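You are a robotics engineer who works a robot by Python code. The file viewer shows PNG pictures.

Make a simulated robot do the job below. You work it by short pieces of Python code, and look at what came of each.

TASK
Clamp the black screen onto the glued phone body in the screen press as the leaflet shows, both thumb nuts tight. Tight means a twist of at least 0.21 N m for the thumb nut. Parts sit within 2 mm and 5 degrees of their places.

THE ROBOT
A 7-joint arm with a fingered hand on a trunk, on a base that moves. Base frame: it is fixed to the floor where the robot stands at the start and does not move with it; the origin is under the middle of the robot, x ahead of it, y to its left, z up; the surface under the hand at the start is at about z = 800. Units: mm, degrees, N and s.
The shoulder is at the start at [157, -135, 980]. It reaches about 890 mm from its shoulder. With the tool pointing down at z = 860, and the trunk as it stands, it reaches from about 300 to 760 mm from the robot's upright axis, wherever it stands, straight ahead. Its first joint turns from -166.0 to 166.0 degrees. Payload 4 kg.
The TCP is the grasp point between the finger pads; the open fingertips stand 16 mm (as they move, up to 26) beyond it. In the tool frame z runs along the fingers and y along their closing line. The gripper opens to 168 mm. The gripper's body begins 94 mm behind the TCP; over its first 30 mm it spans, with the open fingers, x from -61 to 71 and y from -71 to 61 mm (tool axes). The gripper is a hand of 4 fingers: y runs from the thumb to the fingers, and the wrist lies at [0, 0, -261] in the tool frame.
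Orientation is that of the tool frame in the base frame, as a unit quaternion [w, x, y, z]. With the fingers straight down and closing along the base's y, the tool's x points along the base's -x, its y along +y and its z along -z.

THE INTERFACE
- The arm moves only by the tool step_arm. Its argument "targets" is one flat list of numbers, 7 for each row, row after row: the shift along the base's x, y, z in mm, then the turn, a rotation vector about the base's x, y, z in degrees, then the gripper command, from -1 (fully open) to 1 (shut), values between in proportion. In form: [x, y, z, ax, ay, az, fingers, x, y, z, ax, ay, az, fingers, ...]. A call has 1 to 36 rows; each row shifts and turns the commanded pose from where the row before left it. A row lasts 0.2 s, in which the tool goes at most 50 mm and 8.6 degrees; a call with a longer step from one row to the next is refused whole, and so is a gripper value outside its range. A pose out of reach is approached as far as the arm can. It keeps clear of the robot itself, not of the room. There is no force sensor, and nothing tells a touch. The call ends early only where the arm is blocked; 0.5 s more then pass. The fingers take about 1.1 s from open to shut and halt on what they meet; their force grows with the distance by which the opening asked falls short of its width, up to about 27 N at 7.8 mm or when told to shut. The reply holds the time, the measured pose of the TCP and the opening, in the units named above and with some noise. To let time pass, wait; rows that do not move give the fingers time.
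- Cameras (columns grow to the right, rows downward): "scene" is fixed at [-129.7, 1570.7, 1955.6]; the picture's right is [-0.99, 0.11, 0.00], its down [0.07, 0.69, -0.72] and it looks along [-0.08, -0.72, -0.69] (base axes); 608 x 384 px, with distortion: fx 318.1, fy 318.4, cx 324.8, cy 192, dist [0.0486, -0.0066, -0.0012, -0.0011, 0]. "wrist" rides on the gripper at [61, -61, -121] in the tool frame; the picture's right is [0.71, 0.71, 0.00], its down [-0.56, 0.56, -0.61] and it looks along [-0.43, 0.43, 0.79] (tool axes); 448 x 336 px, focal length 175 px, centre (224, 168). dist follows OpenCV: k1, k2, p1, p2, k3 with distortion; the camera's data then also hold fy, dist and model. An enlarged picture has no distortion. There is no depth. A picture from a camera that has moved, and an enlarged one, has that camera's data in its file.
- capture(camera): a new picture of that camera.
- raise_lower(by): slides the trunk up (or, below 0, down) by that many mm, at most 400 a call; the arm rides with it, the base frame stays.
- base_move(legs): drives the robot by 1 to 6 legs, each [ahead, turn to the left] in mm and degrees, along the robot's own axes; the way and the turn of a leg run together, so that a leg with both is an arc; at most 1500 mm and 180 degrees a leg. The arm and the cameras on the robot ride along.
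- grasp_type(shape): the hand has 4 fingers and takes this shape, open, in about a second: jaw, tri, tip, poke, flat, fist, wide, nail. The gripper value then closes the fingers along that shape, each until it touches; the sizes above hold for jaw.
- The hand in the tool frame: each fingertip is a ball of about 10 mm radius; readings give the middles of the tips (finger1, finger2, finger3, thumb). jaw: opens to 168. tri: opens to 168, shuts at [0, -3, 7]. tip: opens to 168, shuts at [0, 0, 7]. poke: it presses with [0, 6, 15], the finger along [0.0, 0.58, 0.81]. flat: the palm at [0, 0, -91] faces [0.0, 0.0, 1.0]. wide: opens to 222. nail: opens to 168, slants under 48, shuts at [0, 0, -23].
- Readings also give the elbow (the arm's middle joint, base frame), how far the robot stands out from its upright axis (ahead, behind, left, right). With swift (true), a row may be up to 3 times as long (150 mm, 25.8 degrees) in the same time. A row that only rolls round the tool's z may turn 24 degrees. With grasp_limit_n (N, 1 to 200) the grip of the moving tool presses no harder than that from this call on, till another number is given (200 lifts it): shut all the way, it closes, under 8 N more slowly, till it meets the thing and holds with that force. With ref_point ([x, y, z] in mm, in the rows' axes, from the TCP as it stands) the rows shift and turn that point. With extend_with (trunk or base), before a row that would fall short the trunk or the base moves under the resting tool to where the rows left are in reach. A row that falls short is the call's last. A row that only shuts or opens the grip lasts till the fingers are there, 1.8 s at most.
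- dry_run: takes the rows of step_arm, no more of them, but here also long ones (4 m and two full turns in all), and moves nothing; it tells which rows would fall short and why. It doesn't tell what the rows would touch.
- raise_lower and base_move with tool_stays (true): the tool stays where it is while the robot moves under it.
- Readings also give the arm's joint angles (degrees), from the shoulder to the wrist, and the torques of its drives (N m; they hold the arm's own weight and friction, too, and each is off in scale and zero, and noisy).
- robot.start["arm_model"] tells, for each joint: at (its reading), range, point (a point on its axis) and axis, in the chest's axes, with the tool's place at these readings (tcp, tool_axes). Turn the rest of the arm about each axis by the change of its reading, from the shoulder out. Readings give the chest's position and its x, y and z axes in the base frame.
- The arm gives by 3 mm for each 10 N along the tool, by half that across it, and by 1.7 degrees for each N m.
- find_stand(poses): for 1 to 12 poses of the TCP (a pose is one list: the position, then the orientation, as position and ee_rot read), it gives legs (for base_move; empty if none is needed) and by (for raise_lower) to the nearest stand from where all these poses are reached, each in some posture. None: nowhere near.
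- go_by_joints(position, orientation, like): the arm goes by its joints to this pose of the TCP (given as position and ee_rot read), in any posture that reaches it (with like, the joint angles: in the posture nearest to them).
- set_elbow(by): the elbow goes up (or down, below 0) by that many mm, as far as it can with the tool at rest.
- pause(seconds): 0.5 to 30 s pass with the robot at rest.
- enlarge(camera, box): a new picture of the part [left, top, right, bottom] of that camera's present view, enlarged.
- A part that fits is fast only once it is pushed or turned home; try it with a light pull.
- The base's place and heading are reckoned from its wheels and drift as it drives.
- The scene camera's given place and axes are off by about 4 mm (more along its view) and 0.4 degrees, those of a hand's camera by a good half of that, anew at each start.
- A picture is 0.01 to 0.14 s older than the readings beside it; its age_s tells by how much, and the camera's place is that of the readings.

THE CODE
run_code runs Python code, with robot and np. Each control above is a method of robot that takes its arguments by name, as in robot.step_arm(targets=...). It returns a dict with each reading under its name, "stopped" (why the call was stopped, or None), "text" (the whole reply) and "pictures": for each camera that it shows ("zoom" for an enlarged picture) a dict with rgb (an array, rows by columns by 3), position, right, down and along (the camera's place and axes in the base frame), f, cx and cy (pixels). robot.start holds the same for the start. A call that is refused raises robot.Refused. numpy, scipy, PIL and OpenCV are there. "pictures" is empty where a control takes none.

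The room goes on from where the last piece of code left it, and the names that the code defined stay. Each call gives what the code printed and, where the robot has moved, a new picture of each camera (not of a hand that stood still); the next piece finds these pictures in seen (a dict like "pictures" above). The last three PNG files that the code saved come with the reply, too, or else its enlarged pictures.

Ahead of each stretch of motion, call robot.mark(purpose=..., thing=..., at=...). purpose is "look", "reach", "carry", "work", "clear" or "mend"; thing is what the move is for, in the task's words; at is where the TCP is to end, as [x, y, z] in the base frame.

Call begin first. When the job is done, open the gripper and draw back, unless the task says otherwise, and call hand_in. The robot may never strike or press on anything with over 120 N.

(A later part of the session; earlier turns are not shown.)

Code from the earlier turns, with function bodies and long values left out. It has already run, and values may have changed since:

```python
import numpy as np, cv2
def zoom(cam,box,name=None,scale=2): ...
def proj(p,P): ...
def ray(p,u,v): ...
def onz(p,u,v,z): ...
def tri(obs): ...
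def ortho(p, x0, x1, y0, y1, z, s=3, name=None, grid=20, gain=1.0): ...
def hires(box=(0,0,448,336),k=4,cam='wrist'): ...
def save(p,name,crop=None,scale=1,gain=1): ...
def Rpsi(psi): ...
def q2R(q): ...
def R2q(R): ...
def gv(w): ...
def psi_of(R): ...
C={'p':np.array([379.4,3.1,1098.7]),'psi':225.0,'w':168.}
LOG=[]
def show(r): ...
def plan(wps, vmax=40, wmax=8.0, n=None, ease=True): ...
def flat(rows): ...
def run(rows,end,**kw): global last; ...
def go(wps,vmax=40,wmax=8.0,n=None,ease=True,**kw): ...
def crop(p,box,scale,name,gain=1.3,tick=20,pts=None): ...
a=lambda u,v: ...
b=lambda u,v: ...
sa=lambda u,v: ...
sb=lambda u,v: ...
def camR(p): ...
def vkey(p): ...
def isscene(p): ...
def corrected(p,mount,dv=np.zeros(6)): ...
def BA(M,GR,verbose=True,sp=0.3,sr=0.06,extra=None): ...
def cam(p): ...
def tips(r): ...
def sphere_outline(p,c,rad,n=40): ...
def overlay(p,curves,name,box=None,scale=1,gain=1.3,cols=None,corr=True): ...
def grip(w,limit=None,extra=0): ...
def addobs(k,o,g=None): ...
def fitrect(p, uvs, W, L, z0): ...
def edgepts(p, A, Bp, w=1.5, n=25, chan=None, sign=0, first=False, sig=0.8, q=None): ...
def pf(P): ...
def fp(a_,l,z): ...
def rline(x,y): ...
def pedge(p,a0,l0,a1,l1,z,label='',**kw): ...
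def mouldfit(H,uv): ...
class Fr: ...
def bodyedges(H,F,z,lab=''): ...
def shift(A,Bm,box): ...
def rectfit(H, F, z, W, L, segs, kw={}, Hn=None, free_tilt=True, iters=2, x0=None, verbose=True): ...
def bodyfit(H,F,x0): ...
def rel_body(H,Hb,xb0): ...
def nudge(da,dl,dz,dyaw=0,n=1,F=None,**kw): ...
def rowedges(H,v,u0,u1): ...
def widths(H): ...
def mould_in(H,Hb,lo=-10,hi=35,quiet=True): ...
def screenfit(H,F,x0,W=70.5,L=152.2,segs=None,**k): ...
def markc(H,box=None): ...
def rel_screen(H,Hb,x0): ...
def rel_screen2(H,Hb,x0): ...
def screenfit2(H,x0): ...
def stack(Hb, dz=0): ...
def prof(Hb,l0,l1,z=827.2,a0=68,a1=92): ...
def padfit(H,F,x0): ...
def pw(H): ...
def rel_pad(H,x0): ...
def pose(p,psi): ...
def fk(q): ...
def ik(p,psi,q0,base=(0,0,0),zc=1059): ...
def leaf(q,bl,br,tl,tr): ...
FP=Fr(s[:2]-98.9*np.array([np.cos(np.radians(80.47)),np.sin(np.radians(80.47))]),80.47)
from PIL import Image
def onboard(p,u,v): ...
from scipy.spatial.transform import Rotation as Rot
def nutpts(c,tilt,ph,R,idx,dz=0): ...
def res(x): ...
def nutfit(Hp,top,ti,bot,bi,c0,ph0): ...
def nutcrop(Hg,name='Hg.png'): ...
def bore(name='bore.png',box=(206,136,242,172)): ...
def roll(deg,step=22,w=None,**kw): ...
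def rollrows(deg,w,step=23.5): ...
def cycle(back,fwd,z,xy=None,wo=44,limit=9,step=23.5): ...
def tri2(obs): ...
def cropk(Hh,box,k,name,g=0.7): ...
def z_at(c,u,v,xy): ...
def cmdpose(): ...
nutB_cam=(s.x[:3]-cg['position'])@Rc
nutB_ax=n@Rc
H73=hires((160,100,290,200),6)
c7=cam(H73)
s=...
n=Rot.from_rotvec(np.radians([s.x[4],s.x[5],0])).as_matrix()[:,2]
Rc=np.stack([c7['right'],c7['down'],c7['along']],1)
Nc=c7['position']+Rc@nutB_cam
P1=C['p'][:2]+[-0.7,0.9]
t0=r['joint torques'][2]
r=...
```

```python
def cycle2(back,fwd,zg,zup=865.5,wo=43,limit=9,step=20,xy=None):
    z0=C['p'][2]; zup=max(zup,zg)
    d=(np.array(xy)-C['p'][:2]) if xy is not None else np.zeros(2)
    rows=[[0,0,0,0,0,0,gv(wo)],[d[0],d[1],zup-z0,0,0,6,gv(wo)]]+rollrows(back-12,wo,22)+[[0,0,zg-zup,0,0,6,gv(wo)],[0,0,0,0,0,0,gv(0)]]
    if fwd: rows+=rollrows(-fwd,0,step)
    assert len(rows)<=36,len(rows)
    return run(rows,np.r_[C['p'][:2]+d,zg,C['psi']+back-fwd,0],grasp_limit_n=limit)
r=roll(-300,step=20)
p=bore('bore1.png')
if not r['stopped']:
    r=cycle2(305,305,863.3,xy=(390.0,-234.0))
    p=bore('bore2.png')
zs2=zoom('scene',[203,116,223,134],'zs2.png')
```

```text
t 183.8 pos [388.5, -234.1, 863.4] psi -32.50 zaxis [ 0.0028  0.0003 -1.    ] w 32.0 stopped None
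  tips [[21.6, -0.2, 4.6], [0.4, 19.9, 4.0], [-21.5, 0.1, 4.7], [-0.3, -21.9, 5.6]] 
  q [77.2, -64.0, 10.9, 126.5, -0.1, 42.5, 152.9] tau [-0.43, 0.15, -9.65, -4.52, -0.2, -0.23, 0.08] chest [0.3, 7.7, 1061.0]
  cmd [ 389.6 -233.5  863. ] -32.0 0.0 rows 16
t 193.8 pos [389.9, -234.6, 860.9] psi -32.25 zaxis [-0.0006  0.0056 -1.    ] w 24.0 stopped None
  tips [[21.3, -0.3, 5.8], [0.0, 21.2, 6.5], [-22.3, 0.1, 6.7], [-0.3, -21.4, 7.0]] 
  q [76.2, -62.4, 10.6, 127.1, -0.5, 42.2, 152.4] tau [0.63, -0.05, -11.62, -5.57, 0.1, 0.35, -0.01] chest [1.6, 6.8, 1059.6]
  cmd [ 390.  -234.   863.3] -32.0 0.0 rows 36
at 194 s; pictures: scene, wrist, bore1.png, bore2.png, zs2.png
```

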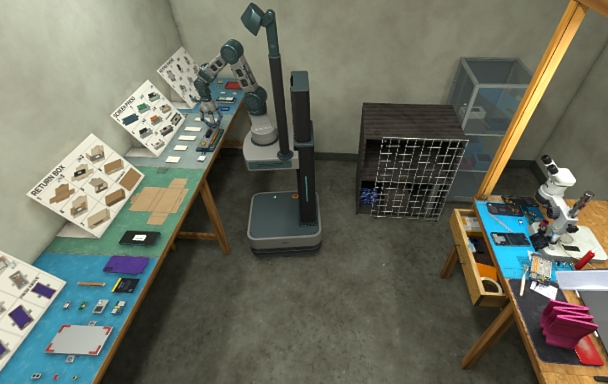

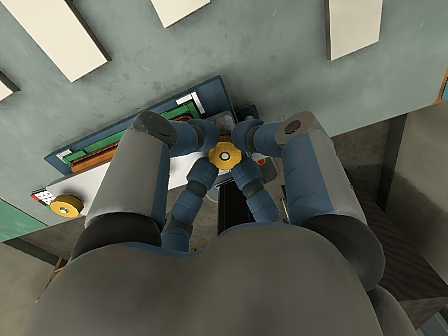

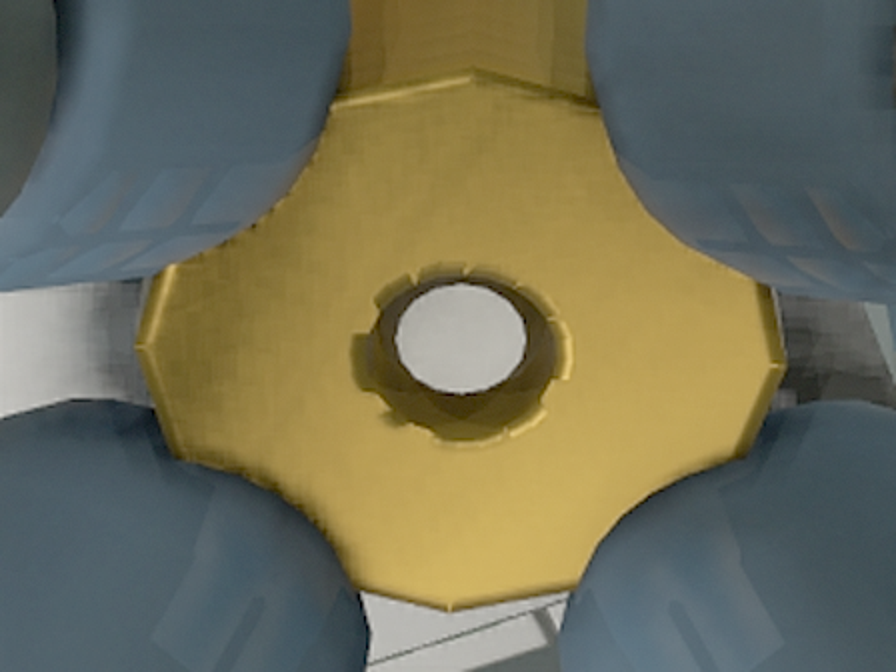

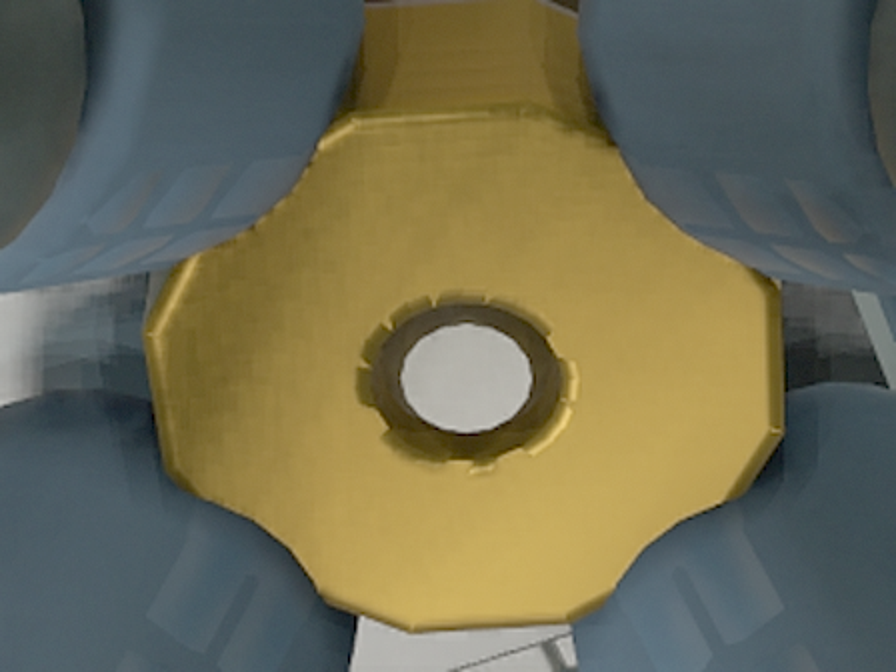

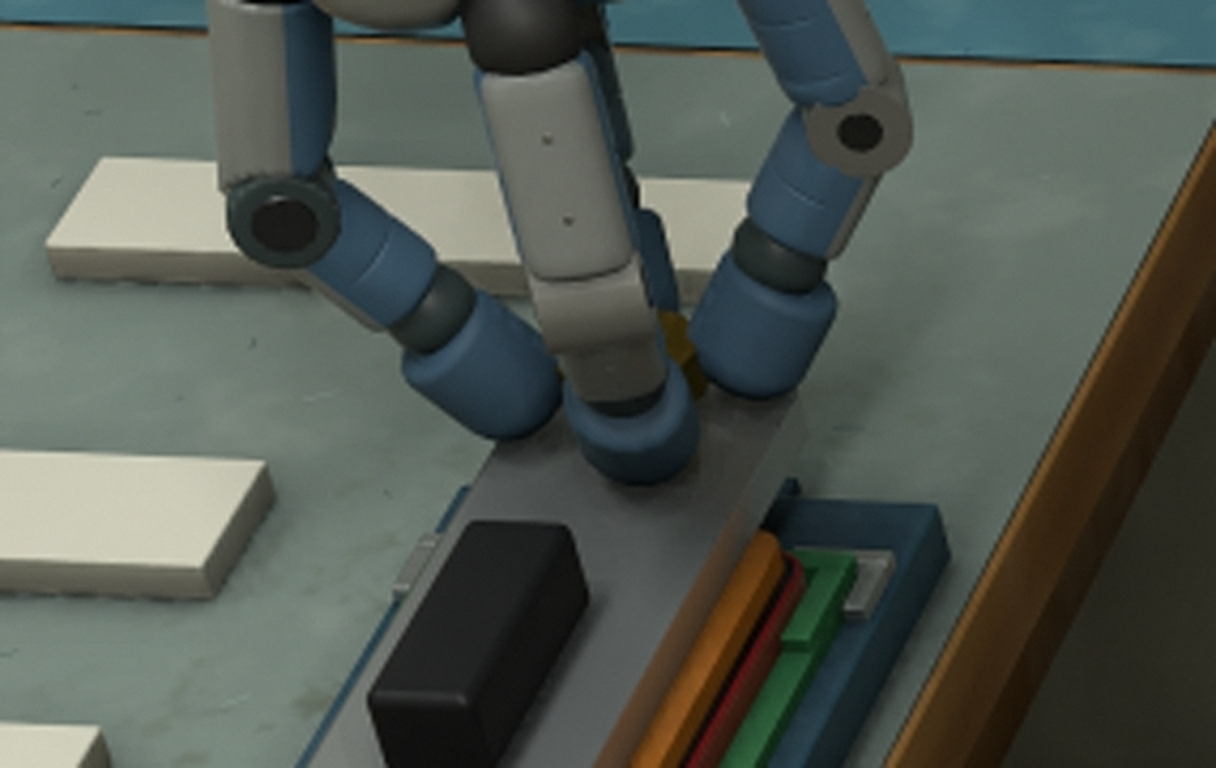

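```python
for zg in (863.3,862.8):
    r=cycle2(305,305,zg)
    if r['stopped']: break
p=bore('bore2.png')
zs2=zoom('scene',[200,118,226,146],'zs2.png')
```

```text
t 203.3 pos [388.7, -235.6, 862.7] psi -32.82 zaxis [ 0.0013  0.0016 -1.    ] w 24.1 stopped None
  tips [[21.3, -0.3, 5.8], [0.0, 21.2, 6.5], [-23.1, 0.4, 6.9], [-0.5, -22.7, 6.7]] 
  q [77.8, -64.6, 11.3, 126.1, -0.1, 42.5, 153.2] tau [-0.49, 0.13, -11.56, -5.86, 0.18, -0.03, 0.01] chest [1.6, 7.8, 1061.4]
  cmd [ 390.  -234.   863.3] -32.0 0.0 rows 36
t 212.6 pos [388.1, -233.9, 863.3] psi -32.75 zaxis [-0.0031  0.0025 -1.    ] w 24.0 stopped None
  tips [[21.3, -0.3, 5.8], [0.0, 19.2, 6.5], [-20.9, 0.1, 6.3], [-0.2, -21.9, 5.6]] 
  q [78.0, -64.8, 11.5, 125.8, -0.2, 42.9, 153.2] tau [-0.39, -0.18, -12.3, -6.95, -0.05, -0.79, 0.08] chest [-0.3, 6.7, 1059.5]
  cmd [ 390.  -234.   862.8] -32.0 0.0 rows 36
at 213 s; pictures: scene, wrist, bore2.png, zs2.png
```

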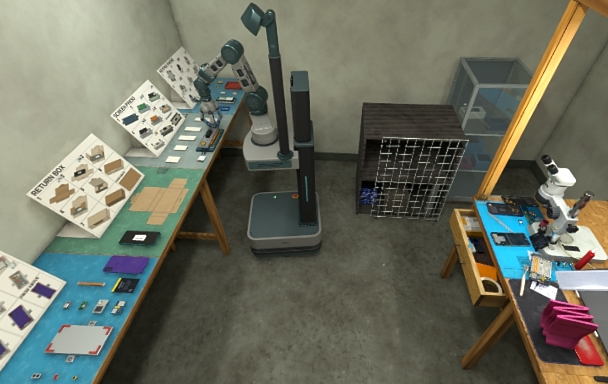

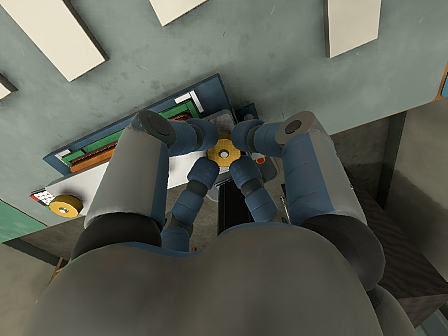

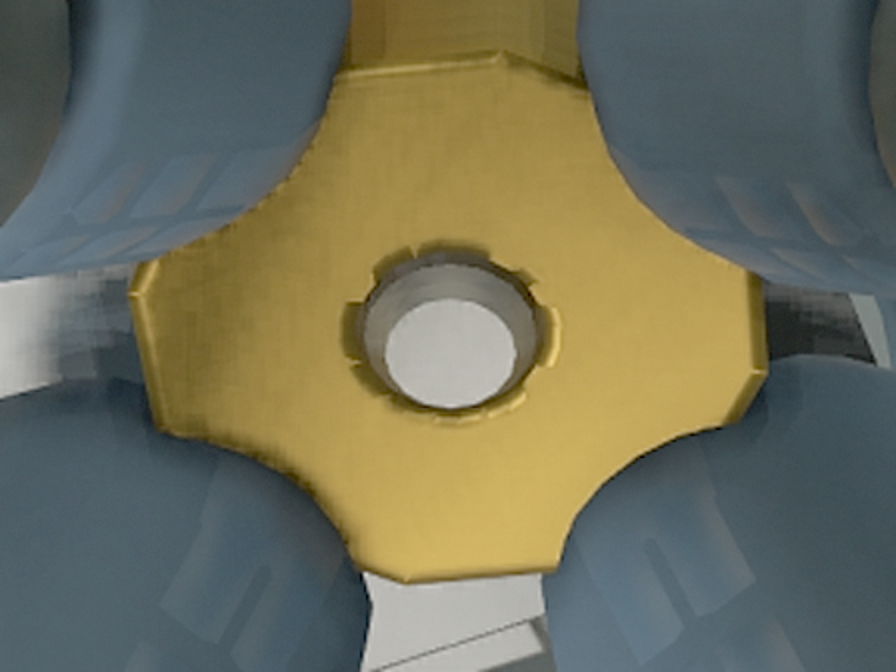

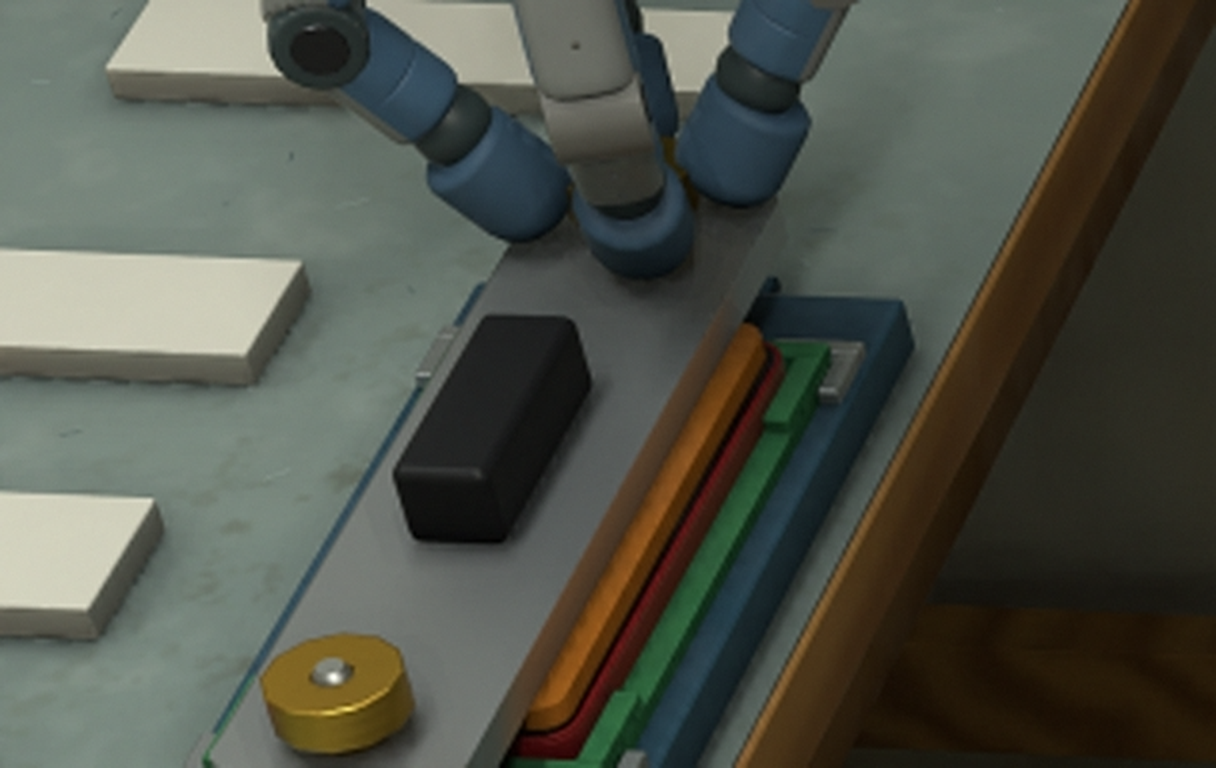

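```python
r=cycle2(300,0,861.5)
p=bore('bore1.png')
r=roll(-130,step=16)
for i in range(4):
    if abs(r['joint torques'][6]-0.03)>0.11 or r['stopped']: break
    r=roll(-40,step=12)
p=bore('bore2.png')
zs2=zoom('scene',[200,118,226,146],'zs2.png')
```

```text
t 218.3 pos [390.8, -232.4, 863.2] psi -92.55 zaxis [ 0.0014 -0.0037 -1.    ] w 27.3 stopped None
  tips [[21.5, -0.7, 6.5], [0.8, 21.0, 6.3], [-21.4, -0.1, 6.5], [-0.2, -21.9, 5.6]] 
  q [89.1, -78.2, 16.6, 118.5, 0.2, 44.7, -144.9] tau [-0.05, 0.61, -11.67, -5.44, 0.21, 0.1, 0.03] chest [-0.0, 6.8, 1059.8]
  cmd [ 390.  -234.   861.5] 268.0 0.0 rows 18
t 220.6 pos [391.1, -233.5, 861.7] psi 137.43 zaxis [-0.0028 -0.0001 -1.    ] w 26.2 stopped None
  tips [[21.5, -0.7, 6.5], [0.8, 21.0, 6.3], [-21.4, -0.1, 6.5], [0.1, -20.3, 5.9]] 
  q [87.9, -76.7, 16.6, 119.0, 0.0, 44.5, -15.1] tau [0.9, 0.84, -11.65, -4.93, 0.2, 0.78, 0.1] chest [1.4, 6.9, 1061.2]
  cmd [ 390.  -234.   861.5] 138.0 0.0 rows 9
t 222.1 pos [390.8, -233.7, 861.5] psi 97.72 zaxis [-0.0009 -0.0027 -1.    ] w 26.5 stopped None
  tips [[21.5, -0.7, 6.5], [0.8, 21.0, 6.3], [-19.9, -0.1, 7.3], [0.1, -20.3, 5.9]] 
  q [84.9, -73.4, 15.1, 121.4, 0.2, 43.5, 24.2] tau [0.48, 0.63, -11.93, -5.52, 0.3, 0.27, 0.04] chest [1.2, 7.1, 1061.2]
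  cmd [ 390.  -234.   861.5] 98.0 0.0 rows 5
t 224.0 pos [390.7, -233.7, 861.6] psi 57.74 zaxis [-0.0042  0.0015 -1.    ] w 25.6 stopped None
  tips [[21.5, -0.7, 6.5], [0.8, 21.0, 6.3], [-20.9, 0.2, 7.3], [-0.3, -22.2, 6.1]] 
  q [85.3, -73.5, 15.5, 120.8, -0.1, 43.9, 64.1] tau [-0.22, -0.13, -12.76, -5.81, -0.12, -0.06, 0.06] chest [1.2, 7.0, 1061.6]
  cmd [ 390.  -234.   861.5] 58.0 0.0 rows 5
t 225.9 pos [388.8, -234.5, 861.4] psi 17.57 zaxis [ 0.0019  0.0078 -1.    ] w 26.2 stopped None
  tips [[21.5, -0.7, 6.5], [0.8, 21.0, 6.3], [-20.9, 0.2, 7.3], [-0.3, -22.2, 6.1]] 
  q [81.9, -69.2, 13.7, 123.4, -0.6, 43.0, 103.7] tau [-0.1, 0.18, -12.07, -6.19, 0.1, -0.13, 0.08] chest [1.1, 7.0, 1061.6]
  cmd [ 390.  -234.   861.5] 18.0 0.0 rows 5
t 227.7 pos [388.8, -234.0, 861.4] psi -22.16 zaxis [ 0.0011  0.0017 -1.    ] w 26.3 stopped None
  tips [[21.5, -0.7, 6.5], [0.8, 21.0, 6.3], [-21.2, 0.1, 6.1], [-0.3, -22.2, 6.1]] 
  q [78.9, -66.0, 11.7, 125.5, -0.2, 42.8, 143.0] tau [-0.69, 0.6, -12.26, -7.09, 0.01, -0.19, 0.18] chest [1.6, 8.1, 1057.9]
  cmd [ 390.  -234.   861.5] -22.0 0.0 rows 5
at 229 s; pictures: scene, wrist, bore1.png, bore2.png, zs2.png
```

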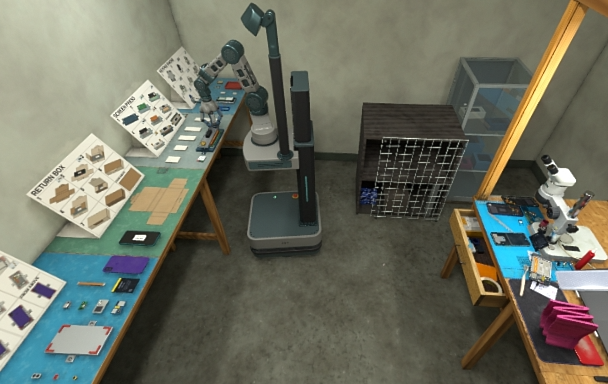

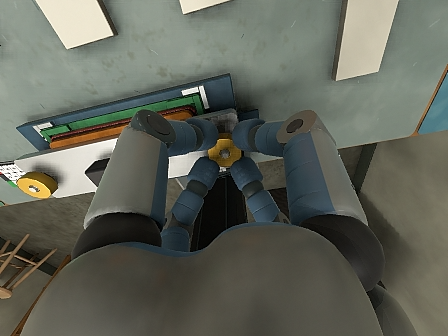

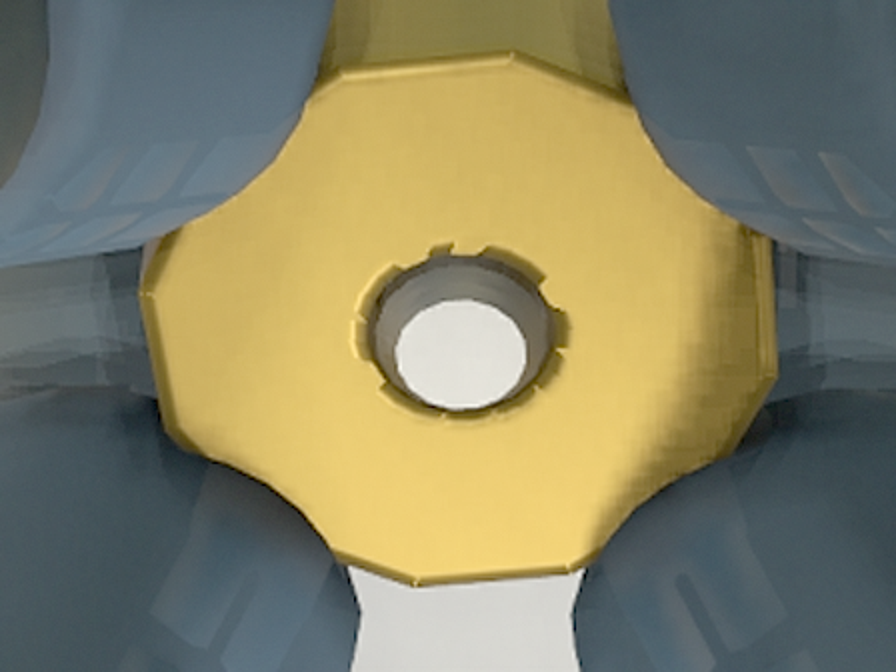

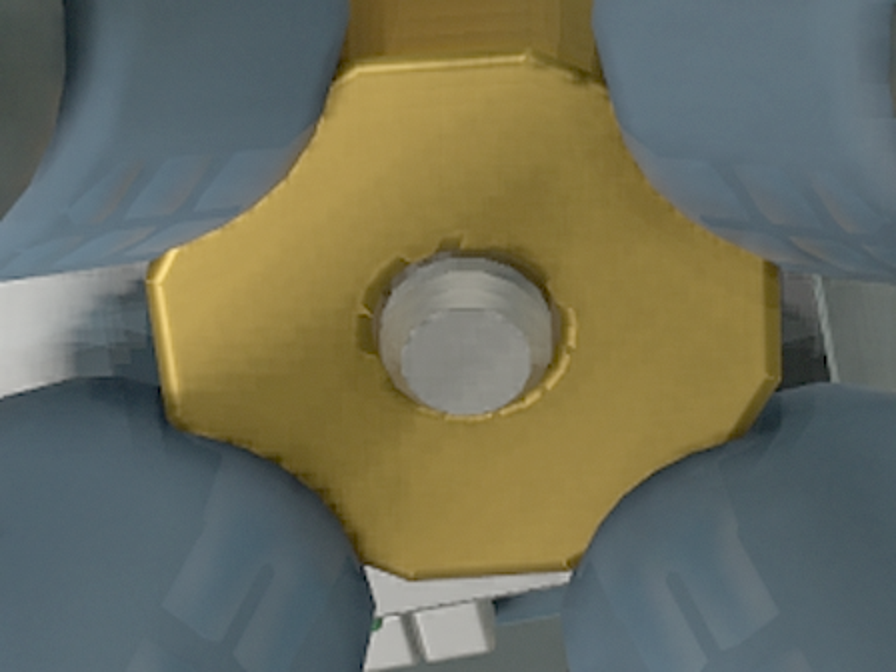

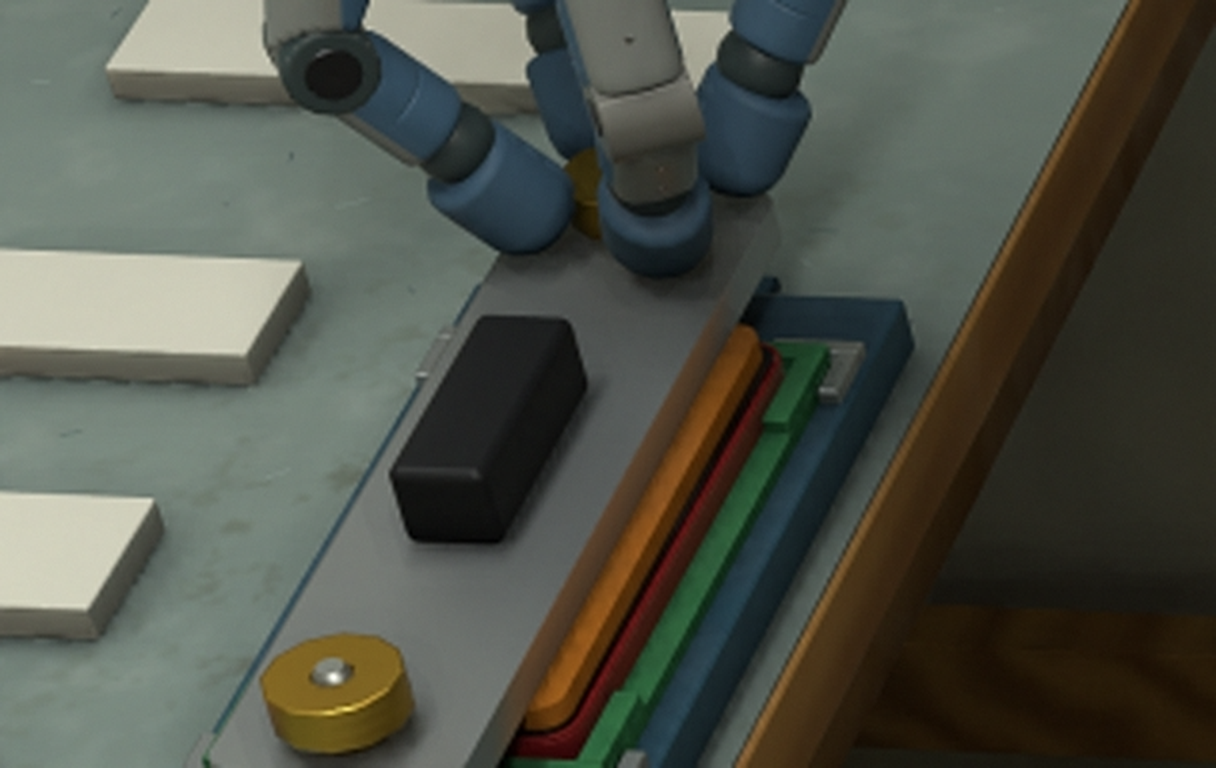

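```python
def tau7(n=3):
    T=[]
    for i in range(n):
        q=robot.pause(seconds=0.5); T.append(q['joint torques'])
    T=np.array(T); print('tau7',T[:,6],'mean',np.round(T.mean(0),2),'pos',q['position'],'psi',round(psi_of(q2R(q['ee_rot'])),2),'q7',q['joint angles'][6]); return T
T=tau7(3)
free=[l[1]['joint torques'][6] for l in LOG[:-8]]; print('free tau7',np.mean(free),np.std(free),len(free))
H77=hires((0,60,300,230),4); Image.fromarray((255*(H77['rgb']/255.)**0.75).astype(np.uint8)).save('H77.png')
```

```text
tau7 [0.09 0.08 0.08] mean [ -0.29   0.3  -12.36  -6.83  -0.03  -0.25   0.08] pos [388.8, -234.1, 861.6] psi -22.16 q7 142.9
free tau7 0.01887640449438202 0.048515911955924695 89
at 241 s; pictures: scene, wrist, H77.png
```

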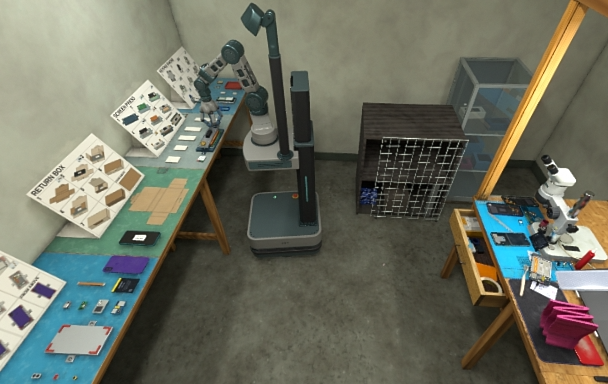

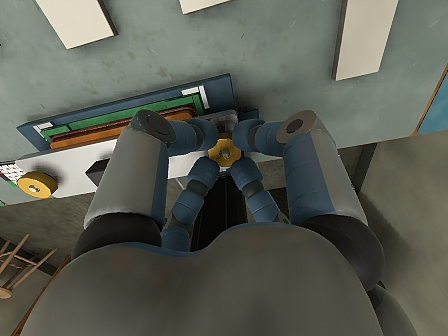

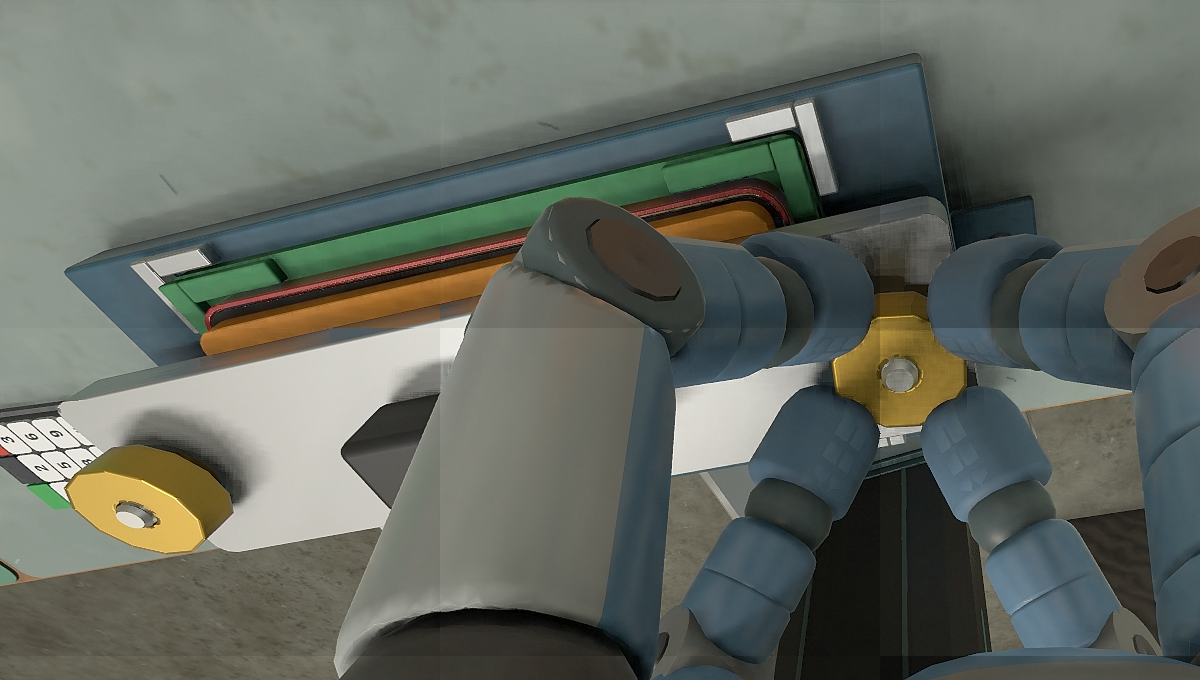

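```python
r=run([[0,0,0,0,0,x,gv(0)] for x in(-4,-7,-7,-3)],np.r_[C['p'],C['psi']-21,0],grasp_limit_n=15)
T=tau7(2)
p=bore('bore2.png')
```

```text
t 246.4 pos [390.4, -233.4, 861.1] psi -43.22 zaxis [-0.0029  0.0056 -1.    ] w 26.4 stopped None
  tips [[20.6, 0.2, 5.7], [0.2, 20.1, 5.5], [-19.7, 0.0, 6.4], [0.0, -20.7, 5.5]] 
  q [76.5, -63.0, 10.8, 126.8, -0.3, 42.5, 163.4] tau [-0.13, 0.45, -11.36, -6.2, 0.18, -0.12, 0.11] chest [1.4, 8.2, 1058.0]
  cmd [ 390.  -234.   861.5] -43.0 0.0 rows 4
tau7 [0.11 0.1 ] mean [ -0.06   0.41 -11.32  -6.26   0.16  -0.18   0.11] pos [390.4, -233.4, 861.1] psi -43.22 q7 163.4
at 249 s; pictures: scene, wrist, bore2.png
```

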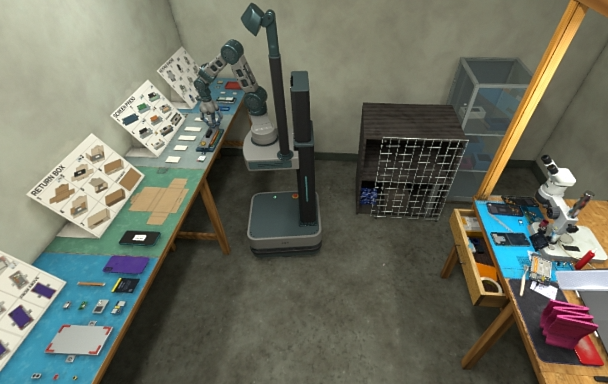

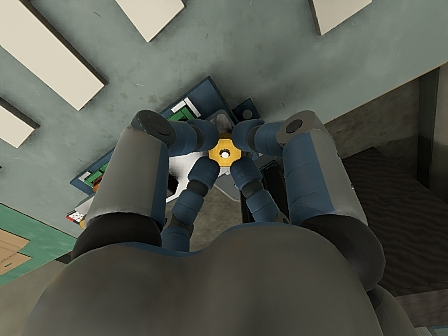

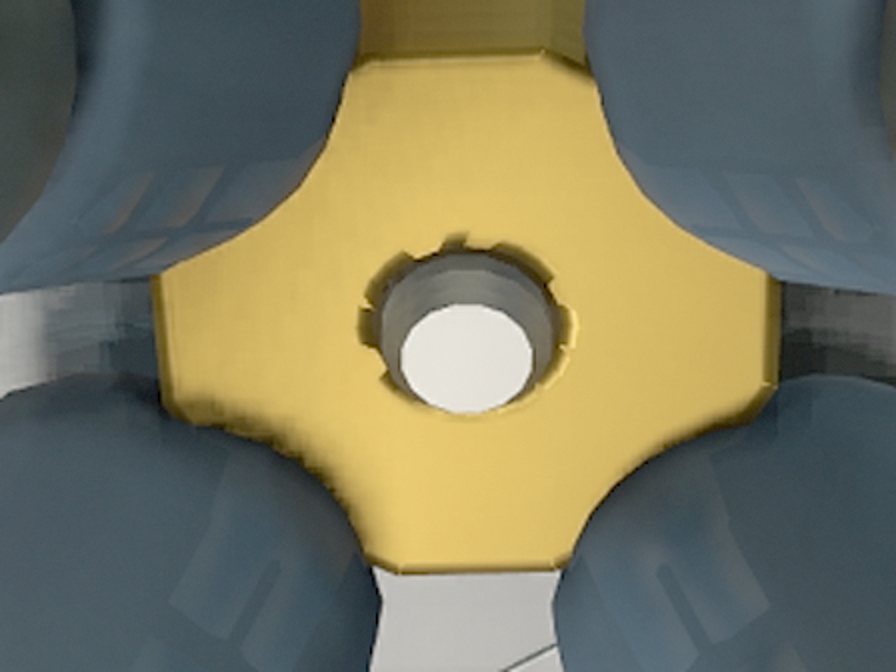

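```python
r=cycle2(255,0,860.0,limit=18)
p=bore('bore1.png')
for i in range(4):
    r=roll(-35,step=11)
    if r['joint torques'][6]>0.24 or r['stopped']: break
p=bore('bore2.png')
```

```text
t 258.0 pos [389.6, -232.0, 861.4] psi -148.33 zaxis [-0.0002 -0.002  -1.    ] w 26.5 stopped None
  tips [[20.6, 0.2, 5.7], [0.4, 21.3, 5.7], [-22.3, 0.3, 7.3], [0.4, -21.3, 6.3]] 
  q [86.8, -75.6, 15.7, 119.9, 0.1, 44.4, -89.4] tau [-0.12, 0.47, -11.54, -5.13, 0.03, 0.12, 0.02] chest [2.0, 6.7, 1058.2]
  cmd [ 390. -234.  860.] 212.0 0.0 rows 16
t 260.4 pos [389.6, -232.5, 861.1] psi 177.20 zaxis [ 0.0053  0.002  -1.    ] w 27.8 stopped None
  tips [[20.8, -0.2, 4.9], [-0.3, 20.9, 5.8], [-19.8, -0.2, 6.9], [0.0, -21.3, 4.8]] 
  q [87.2, -75.8, 15.7, 120.0, -0.2, 44.0, -54.8] tau [0.44, 1.38, -11.43, -4.81, 0.45, 0.84, 0.53] chest [2.1, 6.7, 1057.8]
  cmd [ 390. -234.  860.] 177.0 0.0 rows 4
at 261 s; pictures: scene, wrist, bore1.png, bore2.png
```

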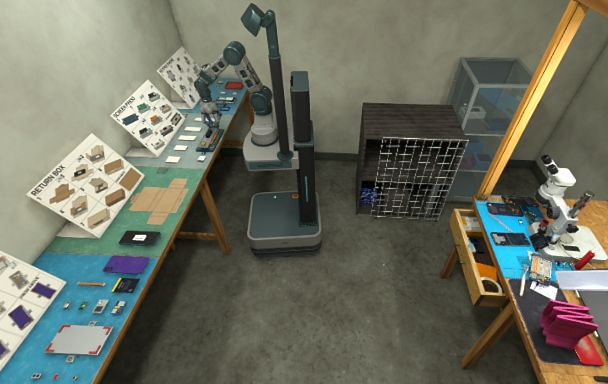

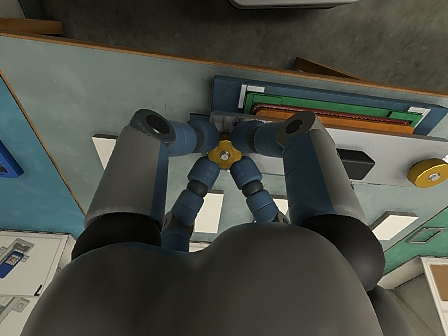

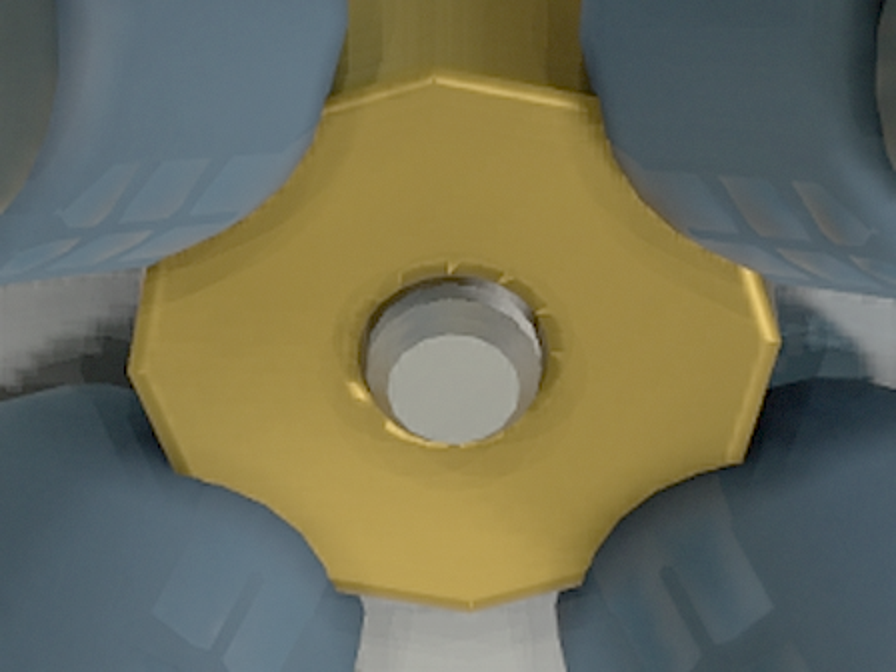

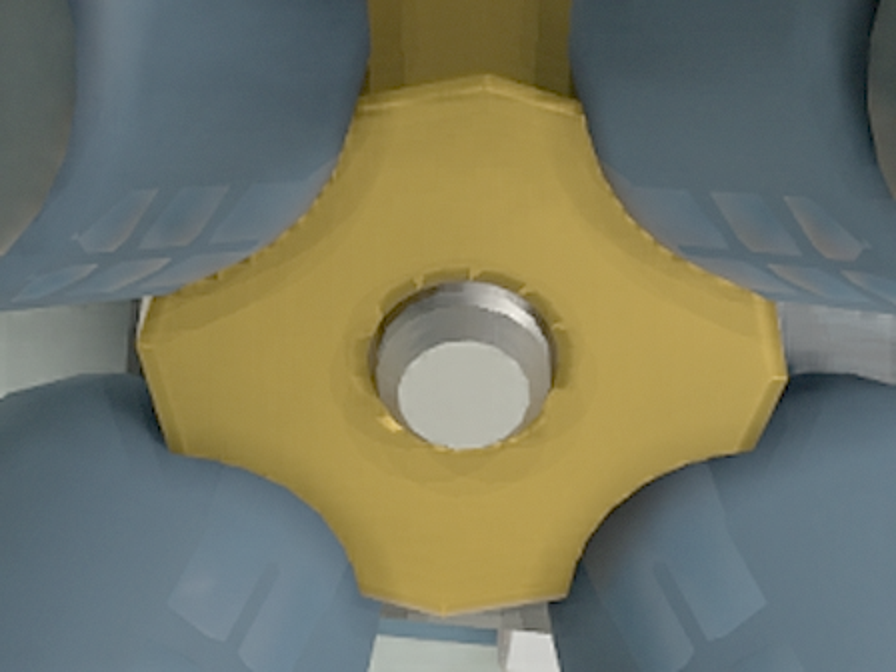

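```python
T=tau7(2)
robot.mark(purpose='reach',thing='thumb nut',at=[423.1,-38.8,860.3])
rows0=[[0,0,0,0,0,0,gv(45)]]
C['w']=45.
rows,end=plan([(np.r_[C['p'][:2],880],181,45),([396,-200,897],205,46),([417,-72,897],272,46),([423.1,-38.8,880],296,46),([423.1,-38.8,872],300,46)],vmax=30,wmax=8.2)
print(len(rows)); print(np.round(np.cumsum(np.array(rows)[:,:6],0)[:, [0,1,2,5]]+np.r_[C['p'],C['psi']],1))
r=run(rows0+rows,end)
H79=hires((160,100,290,200),6); Image.fromarray(H79['rgb']).resize((1170,900),Image.LANCZOS).save('H79.png')
FP.ortho(H79,75,123,-24,24,856.8,18,'o1.png',grid=5)
zs2=zoom('scene',[198,118,226,146],'zs2.png')
print('tcp',FP.to(np.array(r['position'])),'cmd',FP.to(C['p']),'cam',FP.to(cam(H79)['position']))
```

```text
tau7 [0.41 0.4 ] mean [  0.92   0.96 -11.66  -4.64   0.5    0.74   0.4 ] pos [389.7, -232.4, 861.3] psi 177.1 q7 -54.7
17
[[ 390.  -234.   875.2  179.5]
 [ 390.7 -230.3  887.5  186.5]
 [ 392.9 -217.9  894.1  194.7]
 [ 395.5 -203.1  896.9  203.1]
 [ 397.7 -189.7  897.   211.2]
 [ 400.2 -175.   897.   219.2]
 [ 402.7 -159.2  897.   227.2]
 [ 405.4 -142.7  897.   235.2]
 [ 408.  -126.1  897.   243.2]
 [ 410.7 -109.8  897.   251.2]
 [ 413.2  -94.2  897.   259.2]
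 [ 415.6  -79.9  897.   267.2]
 [ 418.   -66.6  896.6  275.2]
 [ 420.6  -52.1  892.6  283.2]
 [ 422.7  -41.1  885.4  291.2]
 [ 423.1  -38.8  878.1  297.2]
 [ 423.1  -38.8  872.   300. ]]
t 272.0 pos [423.6, -37.5, 871.7] psi -60.28 zaxis [ 0.0028 -0.0004 -1.    ] w 46.1 stopped None
  tips [[32.4, 0.5, 5.3], [-0.7, 31.8, 6.7], [-33.5, 0.1, 6.9], [-0.1, -31.6, 6.3]] 
  q [62.5, -84.1, 8.5, 124.9, 0.1, 46.5, -144.6] tau [-0.23, 0.15, -10.07, -5.41, 0.04, -0.11, 0.05] chest [1.5, 7.2, 1047.7]
  cmd [423.1 -38.8 872. ] 300.0 46.0 rows 18
tcp [100.59533255   0.01899685] cmd [99.23049179 -0.25886947] cam [36.30816914 55.00417412]
at 272 s; pictures: scene, wrist, H79.png, o1.png, zs2.png
```

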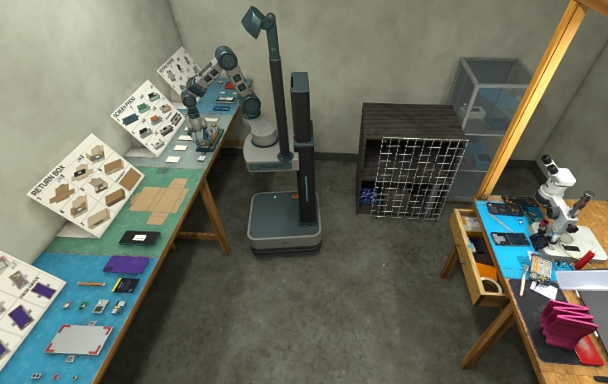

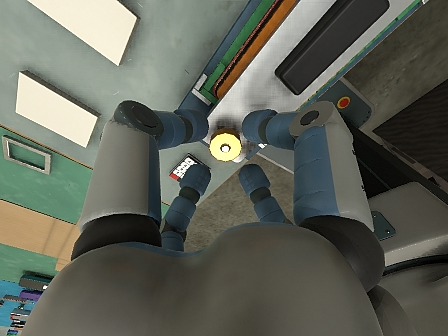

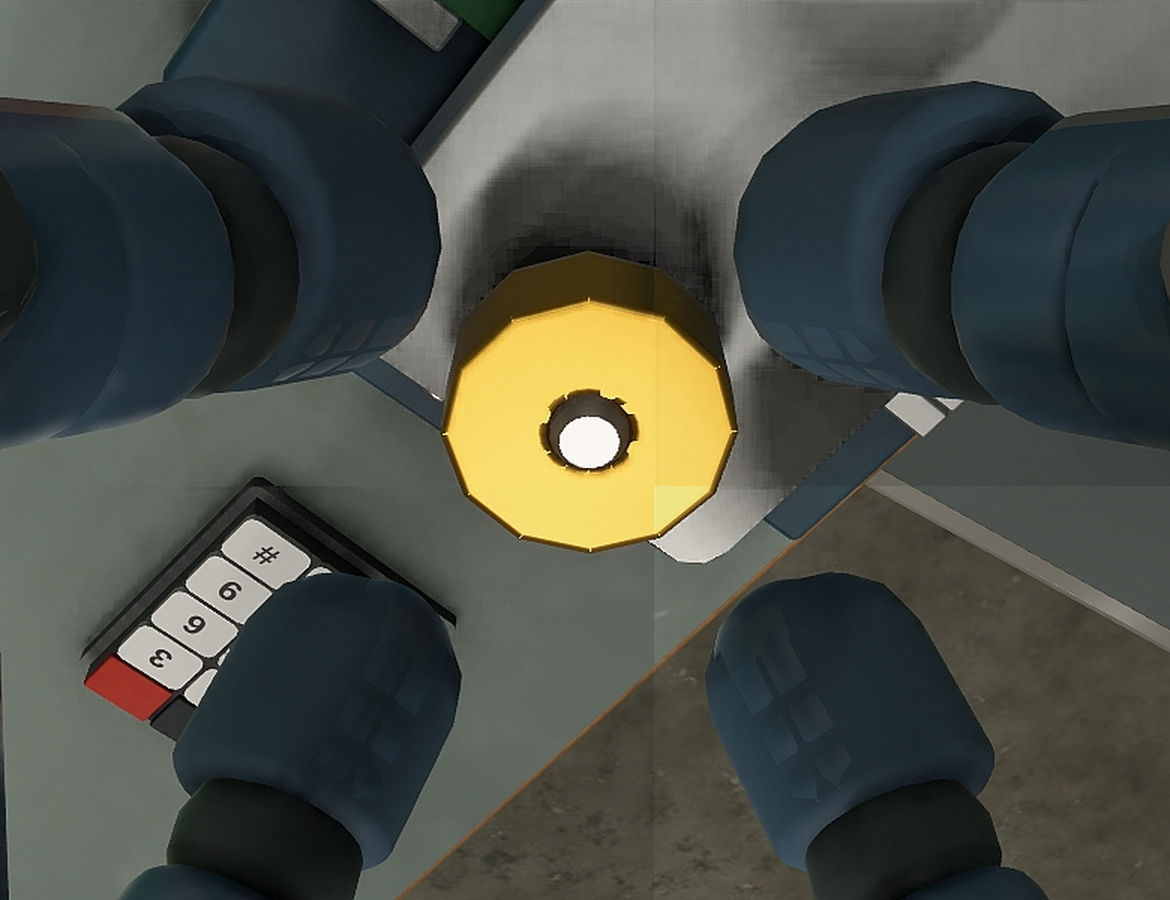

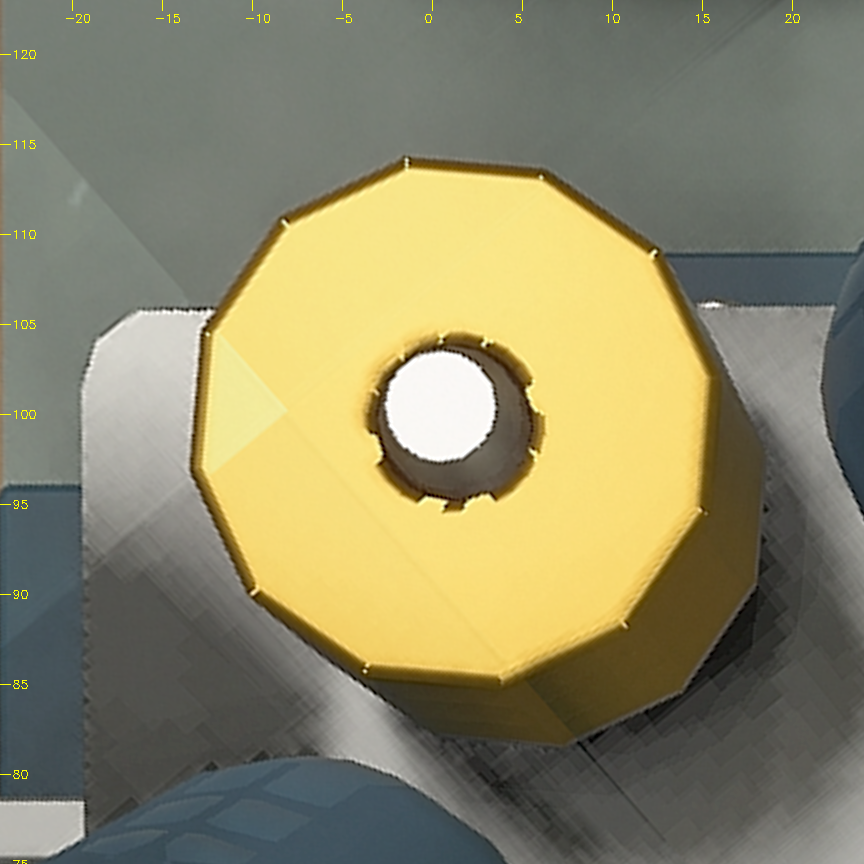

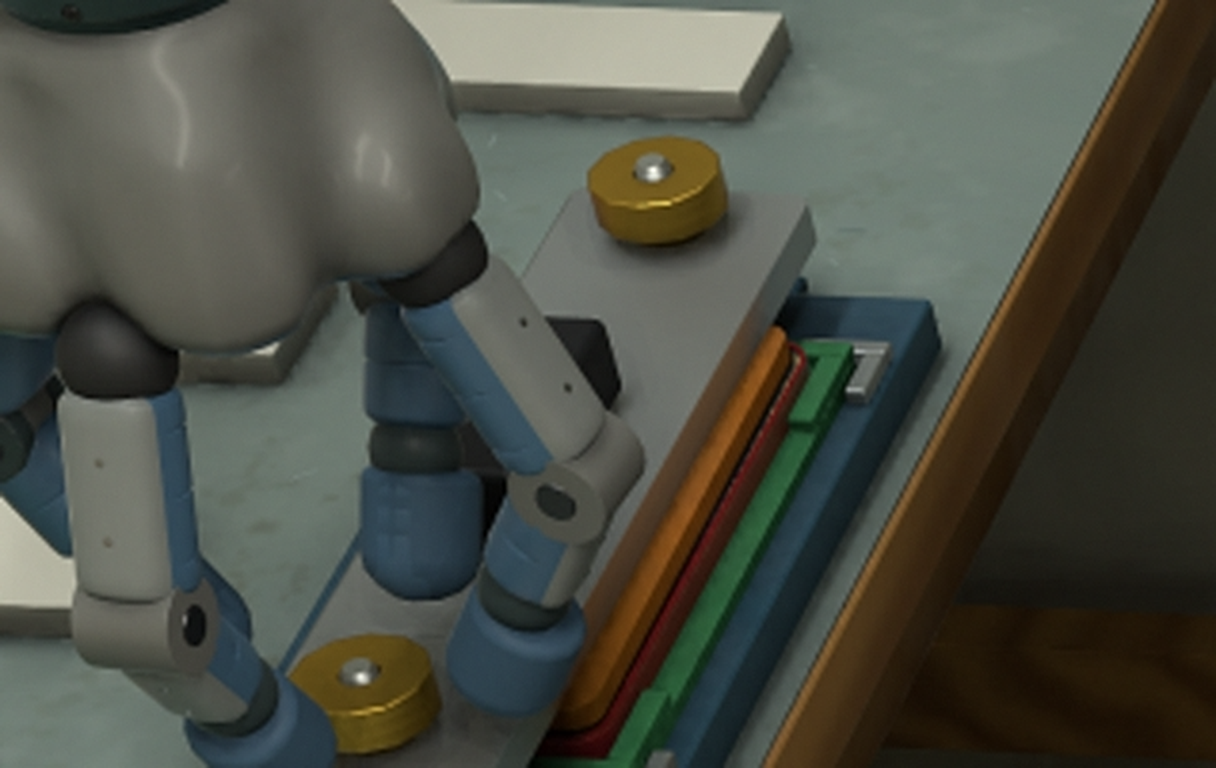

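```python
rows,end=plan([([422.8,-39.3,860.7],300,42)],n=3)
rows+=[[0,0,0,0,0,0,gv(0)]]
end[4]=0
r=run(rows,end,grasp_limit_n=15)
robot.mark(purpose='work',thing='thumb nut',at=[422.8,-39.3,860.7])
p=bore('bore1.png')
for d in (60,50,40,40,35,35,35):
    r=roll(-d,step=13)
    if r['joint torques'][6]>0.25 or r['stopped']: break
p=bore('bore2.png')
```

```text
t 274.4 pos [423.1, -39.0, 859.7] psi -60.11 zaxis [ 0.0028 -0.0004 -1.    ] w 24.4 stopped None
  tips [[20.6, -0.7, 6.6], [0.5, 19.7, 5.9], [-20.6, 0.1, 6.5], [0.0, -21.0, 6.3]] 
  q [62.5, -84.1, 9.9, 126.0, 0.1, 44.1, -144.8] tau [0.29, -0.06, -10.69, -4.94, -0.15, 0.17, 0.04] chest [1.7, 7.2, 1047.7]
  cmd [422.8 -39.3 860.7] 300.0 0.0 rows 4
t 277.1 pos [422.7, -38.1, 858.7] psi -120.64 zaxis [ 0.0057  0.0027 -1.    ] w 24.5 stopped None
  tips [[20.5, -0.5, 5.7], [0.5, 19.7, 5.9], [-20.6, 0.1, 6.5], [0.0, -21.0, 6.3]] 
  q [59.5, -80.8, 8.2, 128.3, 0.0, 43.1, -84.7] tau [0.78, 1.46, -10.72, -5.4, 0.76, 0.22, 0.14] chest [1.6, 7.4, 1047.7]
  cmd [422.8 -39.3 860.7] 240.0 0.0 rows 6
t 278.9 pos [423.2, -38.1, 858.8] psi -170.53 zaxis [ 0.  0. -1.] w 24.3 stopped None
  tips [[20.5, -0.5, 5.7], [0.6, 19.3, 6.3], [-19.6, 0.2, 6.7], [0.0, -21.0, 6.3]] 
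  q [56.2, -77.1, 6.8, 130.0, 0.0, 43.1, -35.0] tau [0.84, 1.0, -10.59, -5.27, 0.43, 0.81, 0.17] chest [2.0, 7.4, 1047.7]
  cmd [422.8 -39.3 860.7] 190.0 0.0 rows 5
t 280.6 pos [423.8, -37.5, 858.7] psi 149.86 zaxis [ 0.0012  0.0016 -1.    ] w 24.2 stopped None
  tips [[20.7, -0.2, 6.2], [0.6, 19.3, 6.3], [-19.6, 0.2, 6.7], [0.0, -21.0, 6.3]] 
  q [58.4, -79.4, 7.9, 128.6, 0.0, 43.4, 4.7] tau [1.08, 0.75, -9.98, -4.58, 0.4, 0.85, 0.24] chest [1.9, 7.3, 1047.6]
  cmd [422.8 -39.3 860.7] 150.0 0.0 rows 4
t 282.0 pos [423.3, -39.1, 860.0] psi 110.66 zaxis [ 0.0005 -0.0044 -1.    ] w 24.4 stopped None
  tips [[20.8, -0.6, 7.1], [0.2, 21.5, 6.9], [-19.6, 0.2, 6.7], [0.0, -21.0, 6.3]] 
  q [55.7, -76.5, 6.5, 130.4, 0.3, 43.1, 43.6] tau [0.84, 0.55, -9.92, -4.64, 0.1, 0.55, 0.67] chest [1.8, 7.2, 1047.6]
  cmd [422.8 -39.3 860.7] 110.0 0.0 rows 4
at 282 s; pictures: scene, wrist, bore1.png, bore2.png
```

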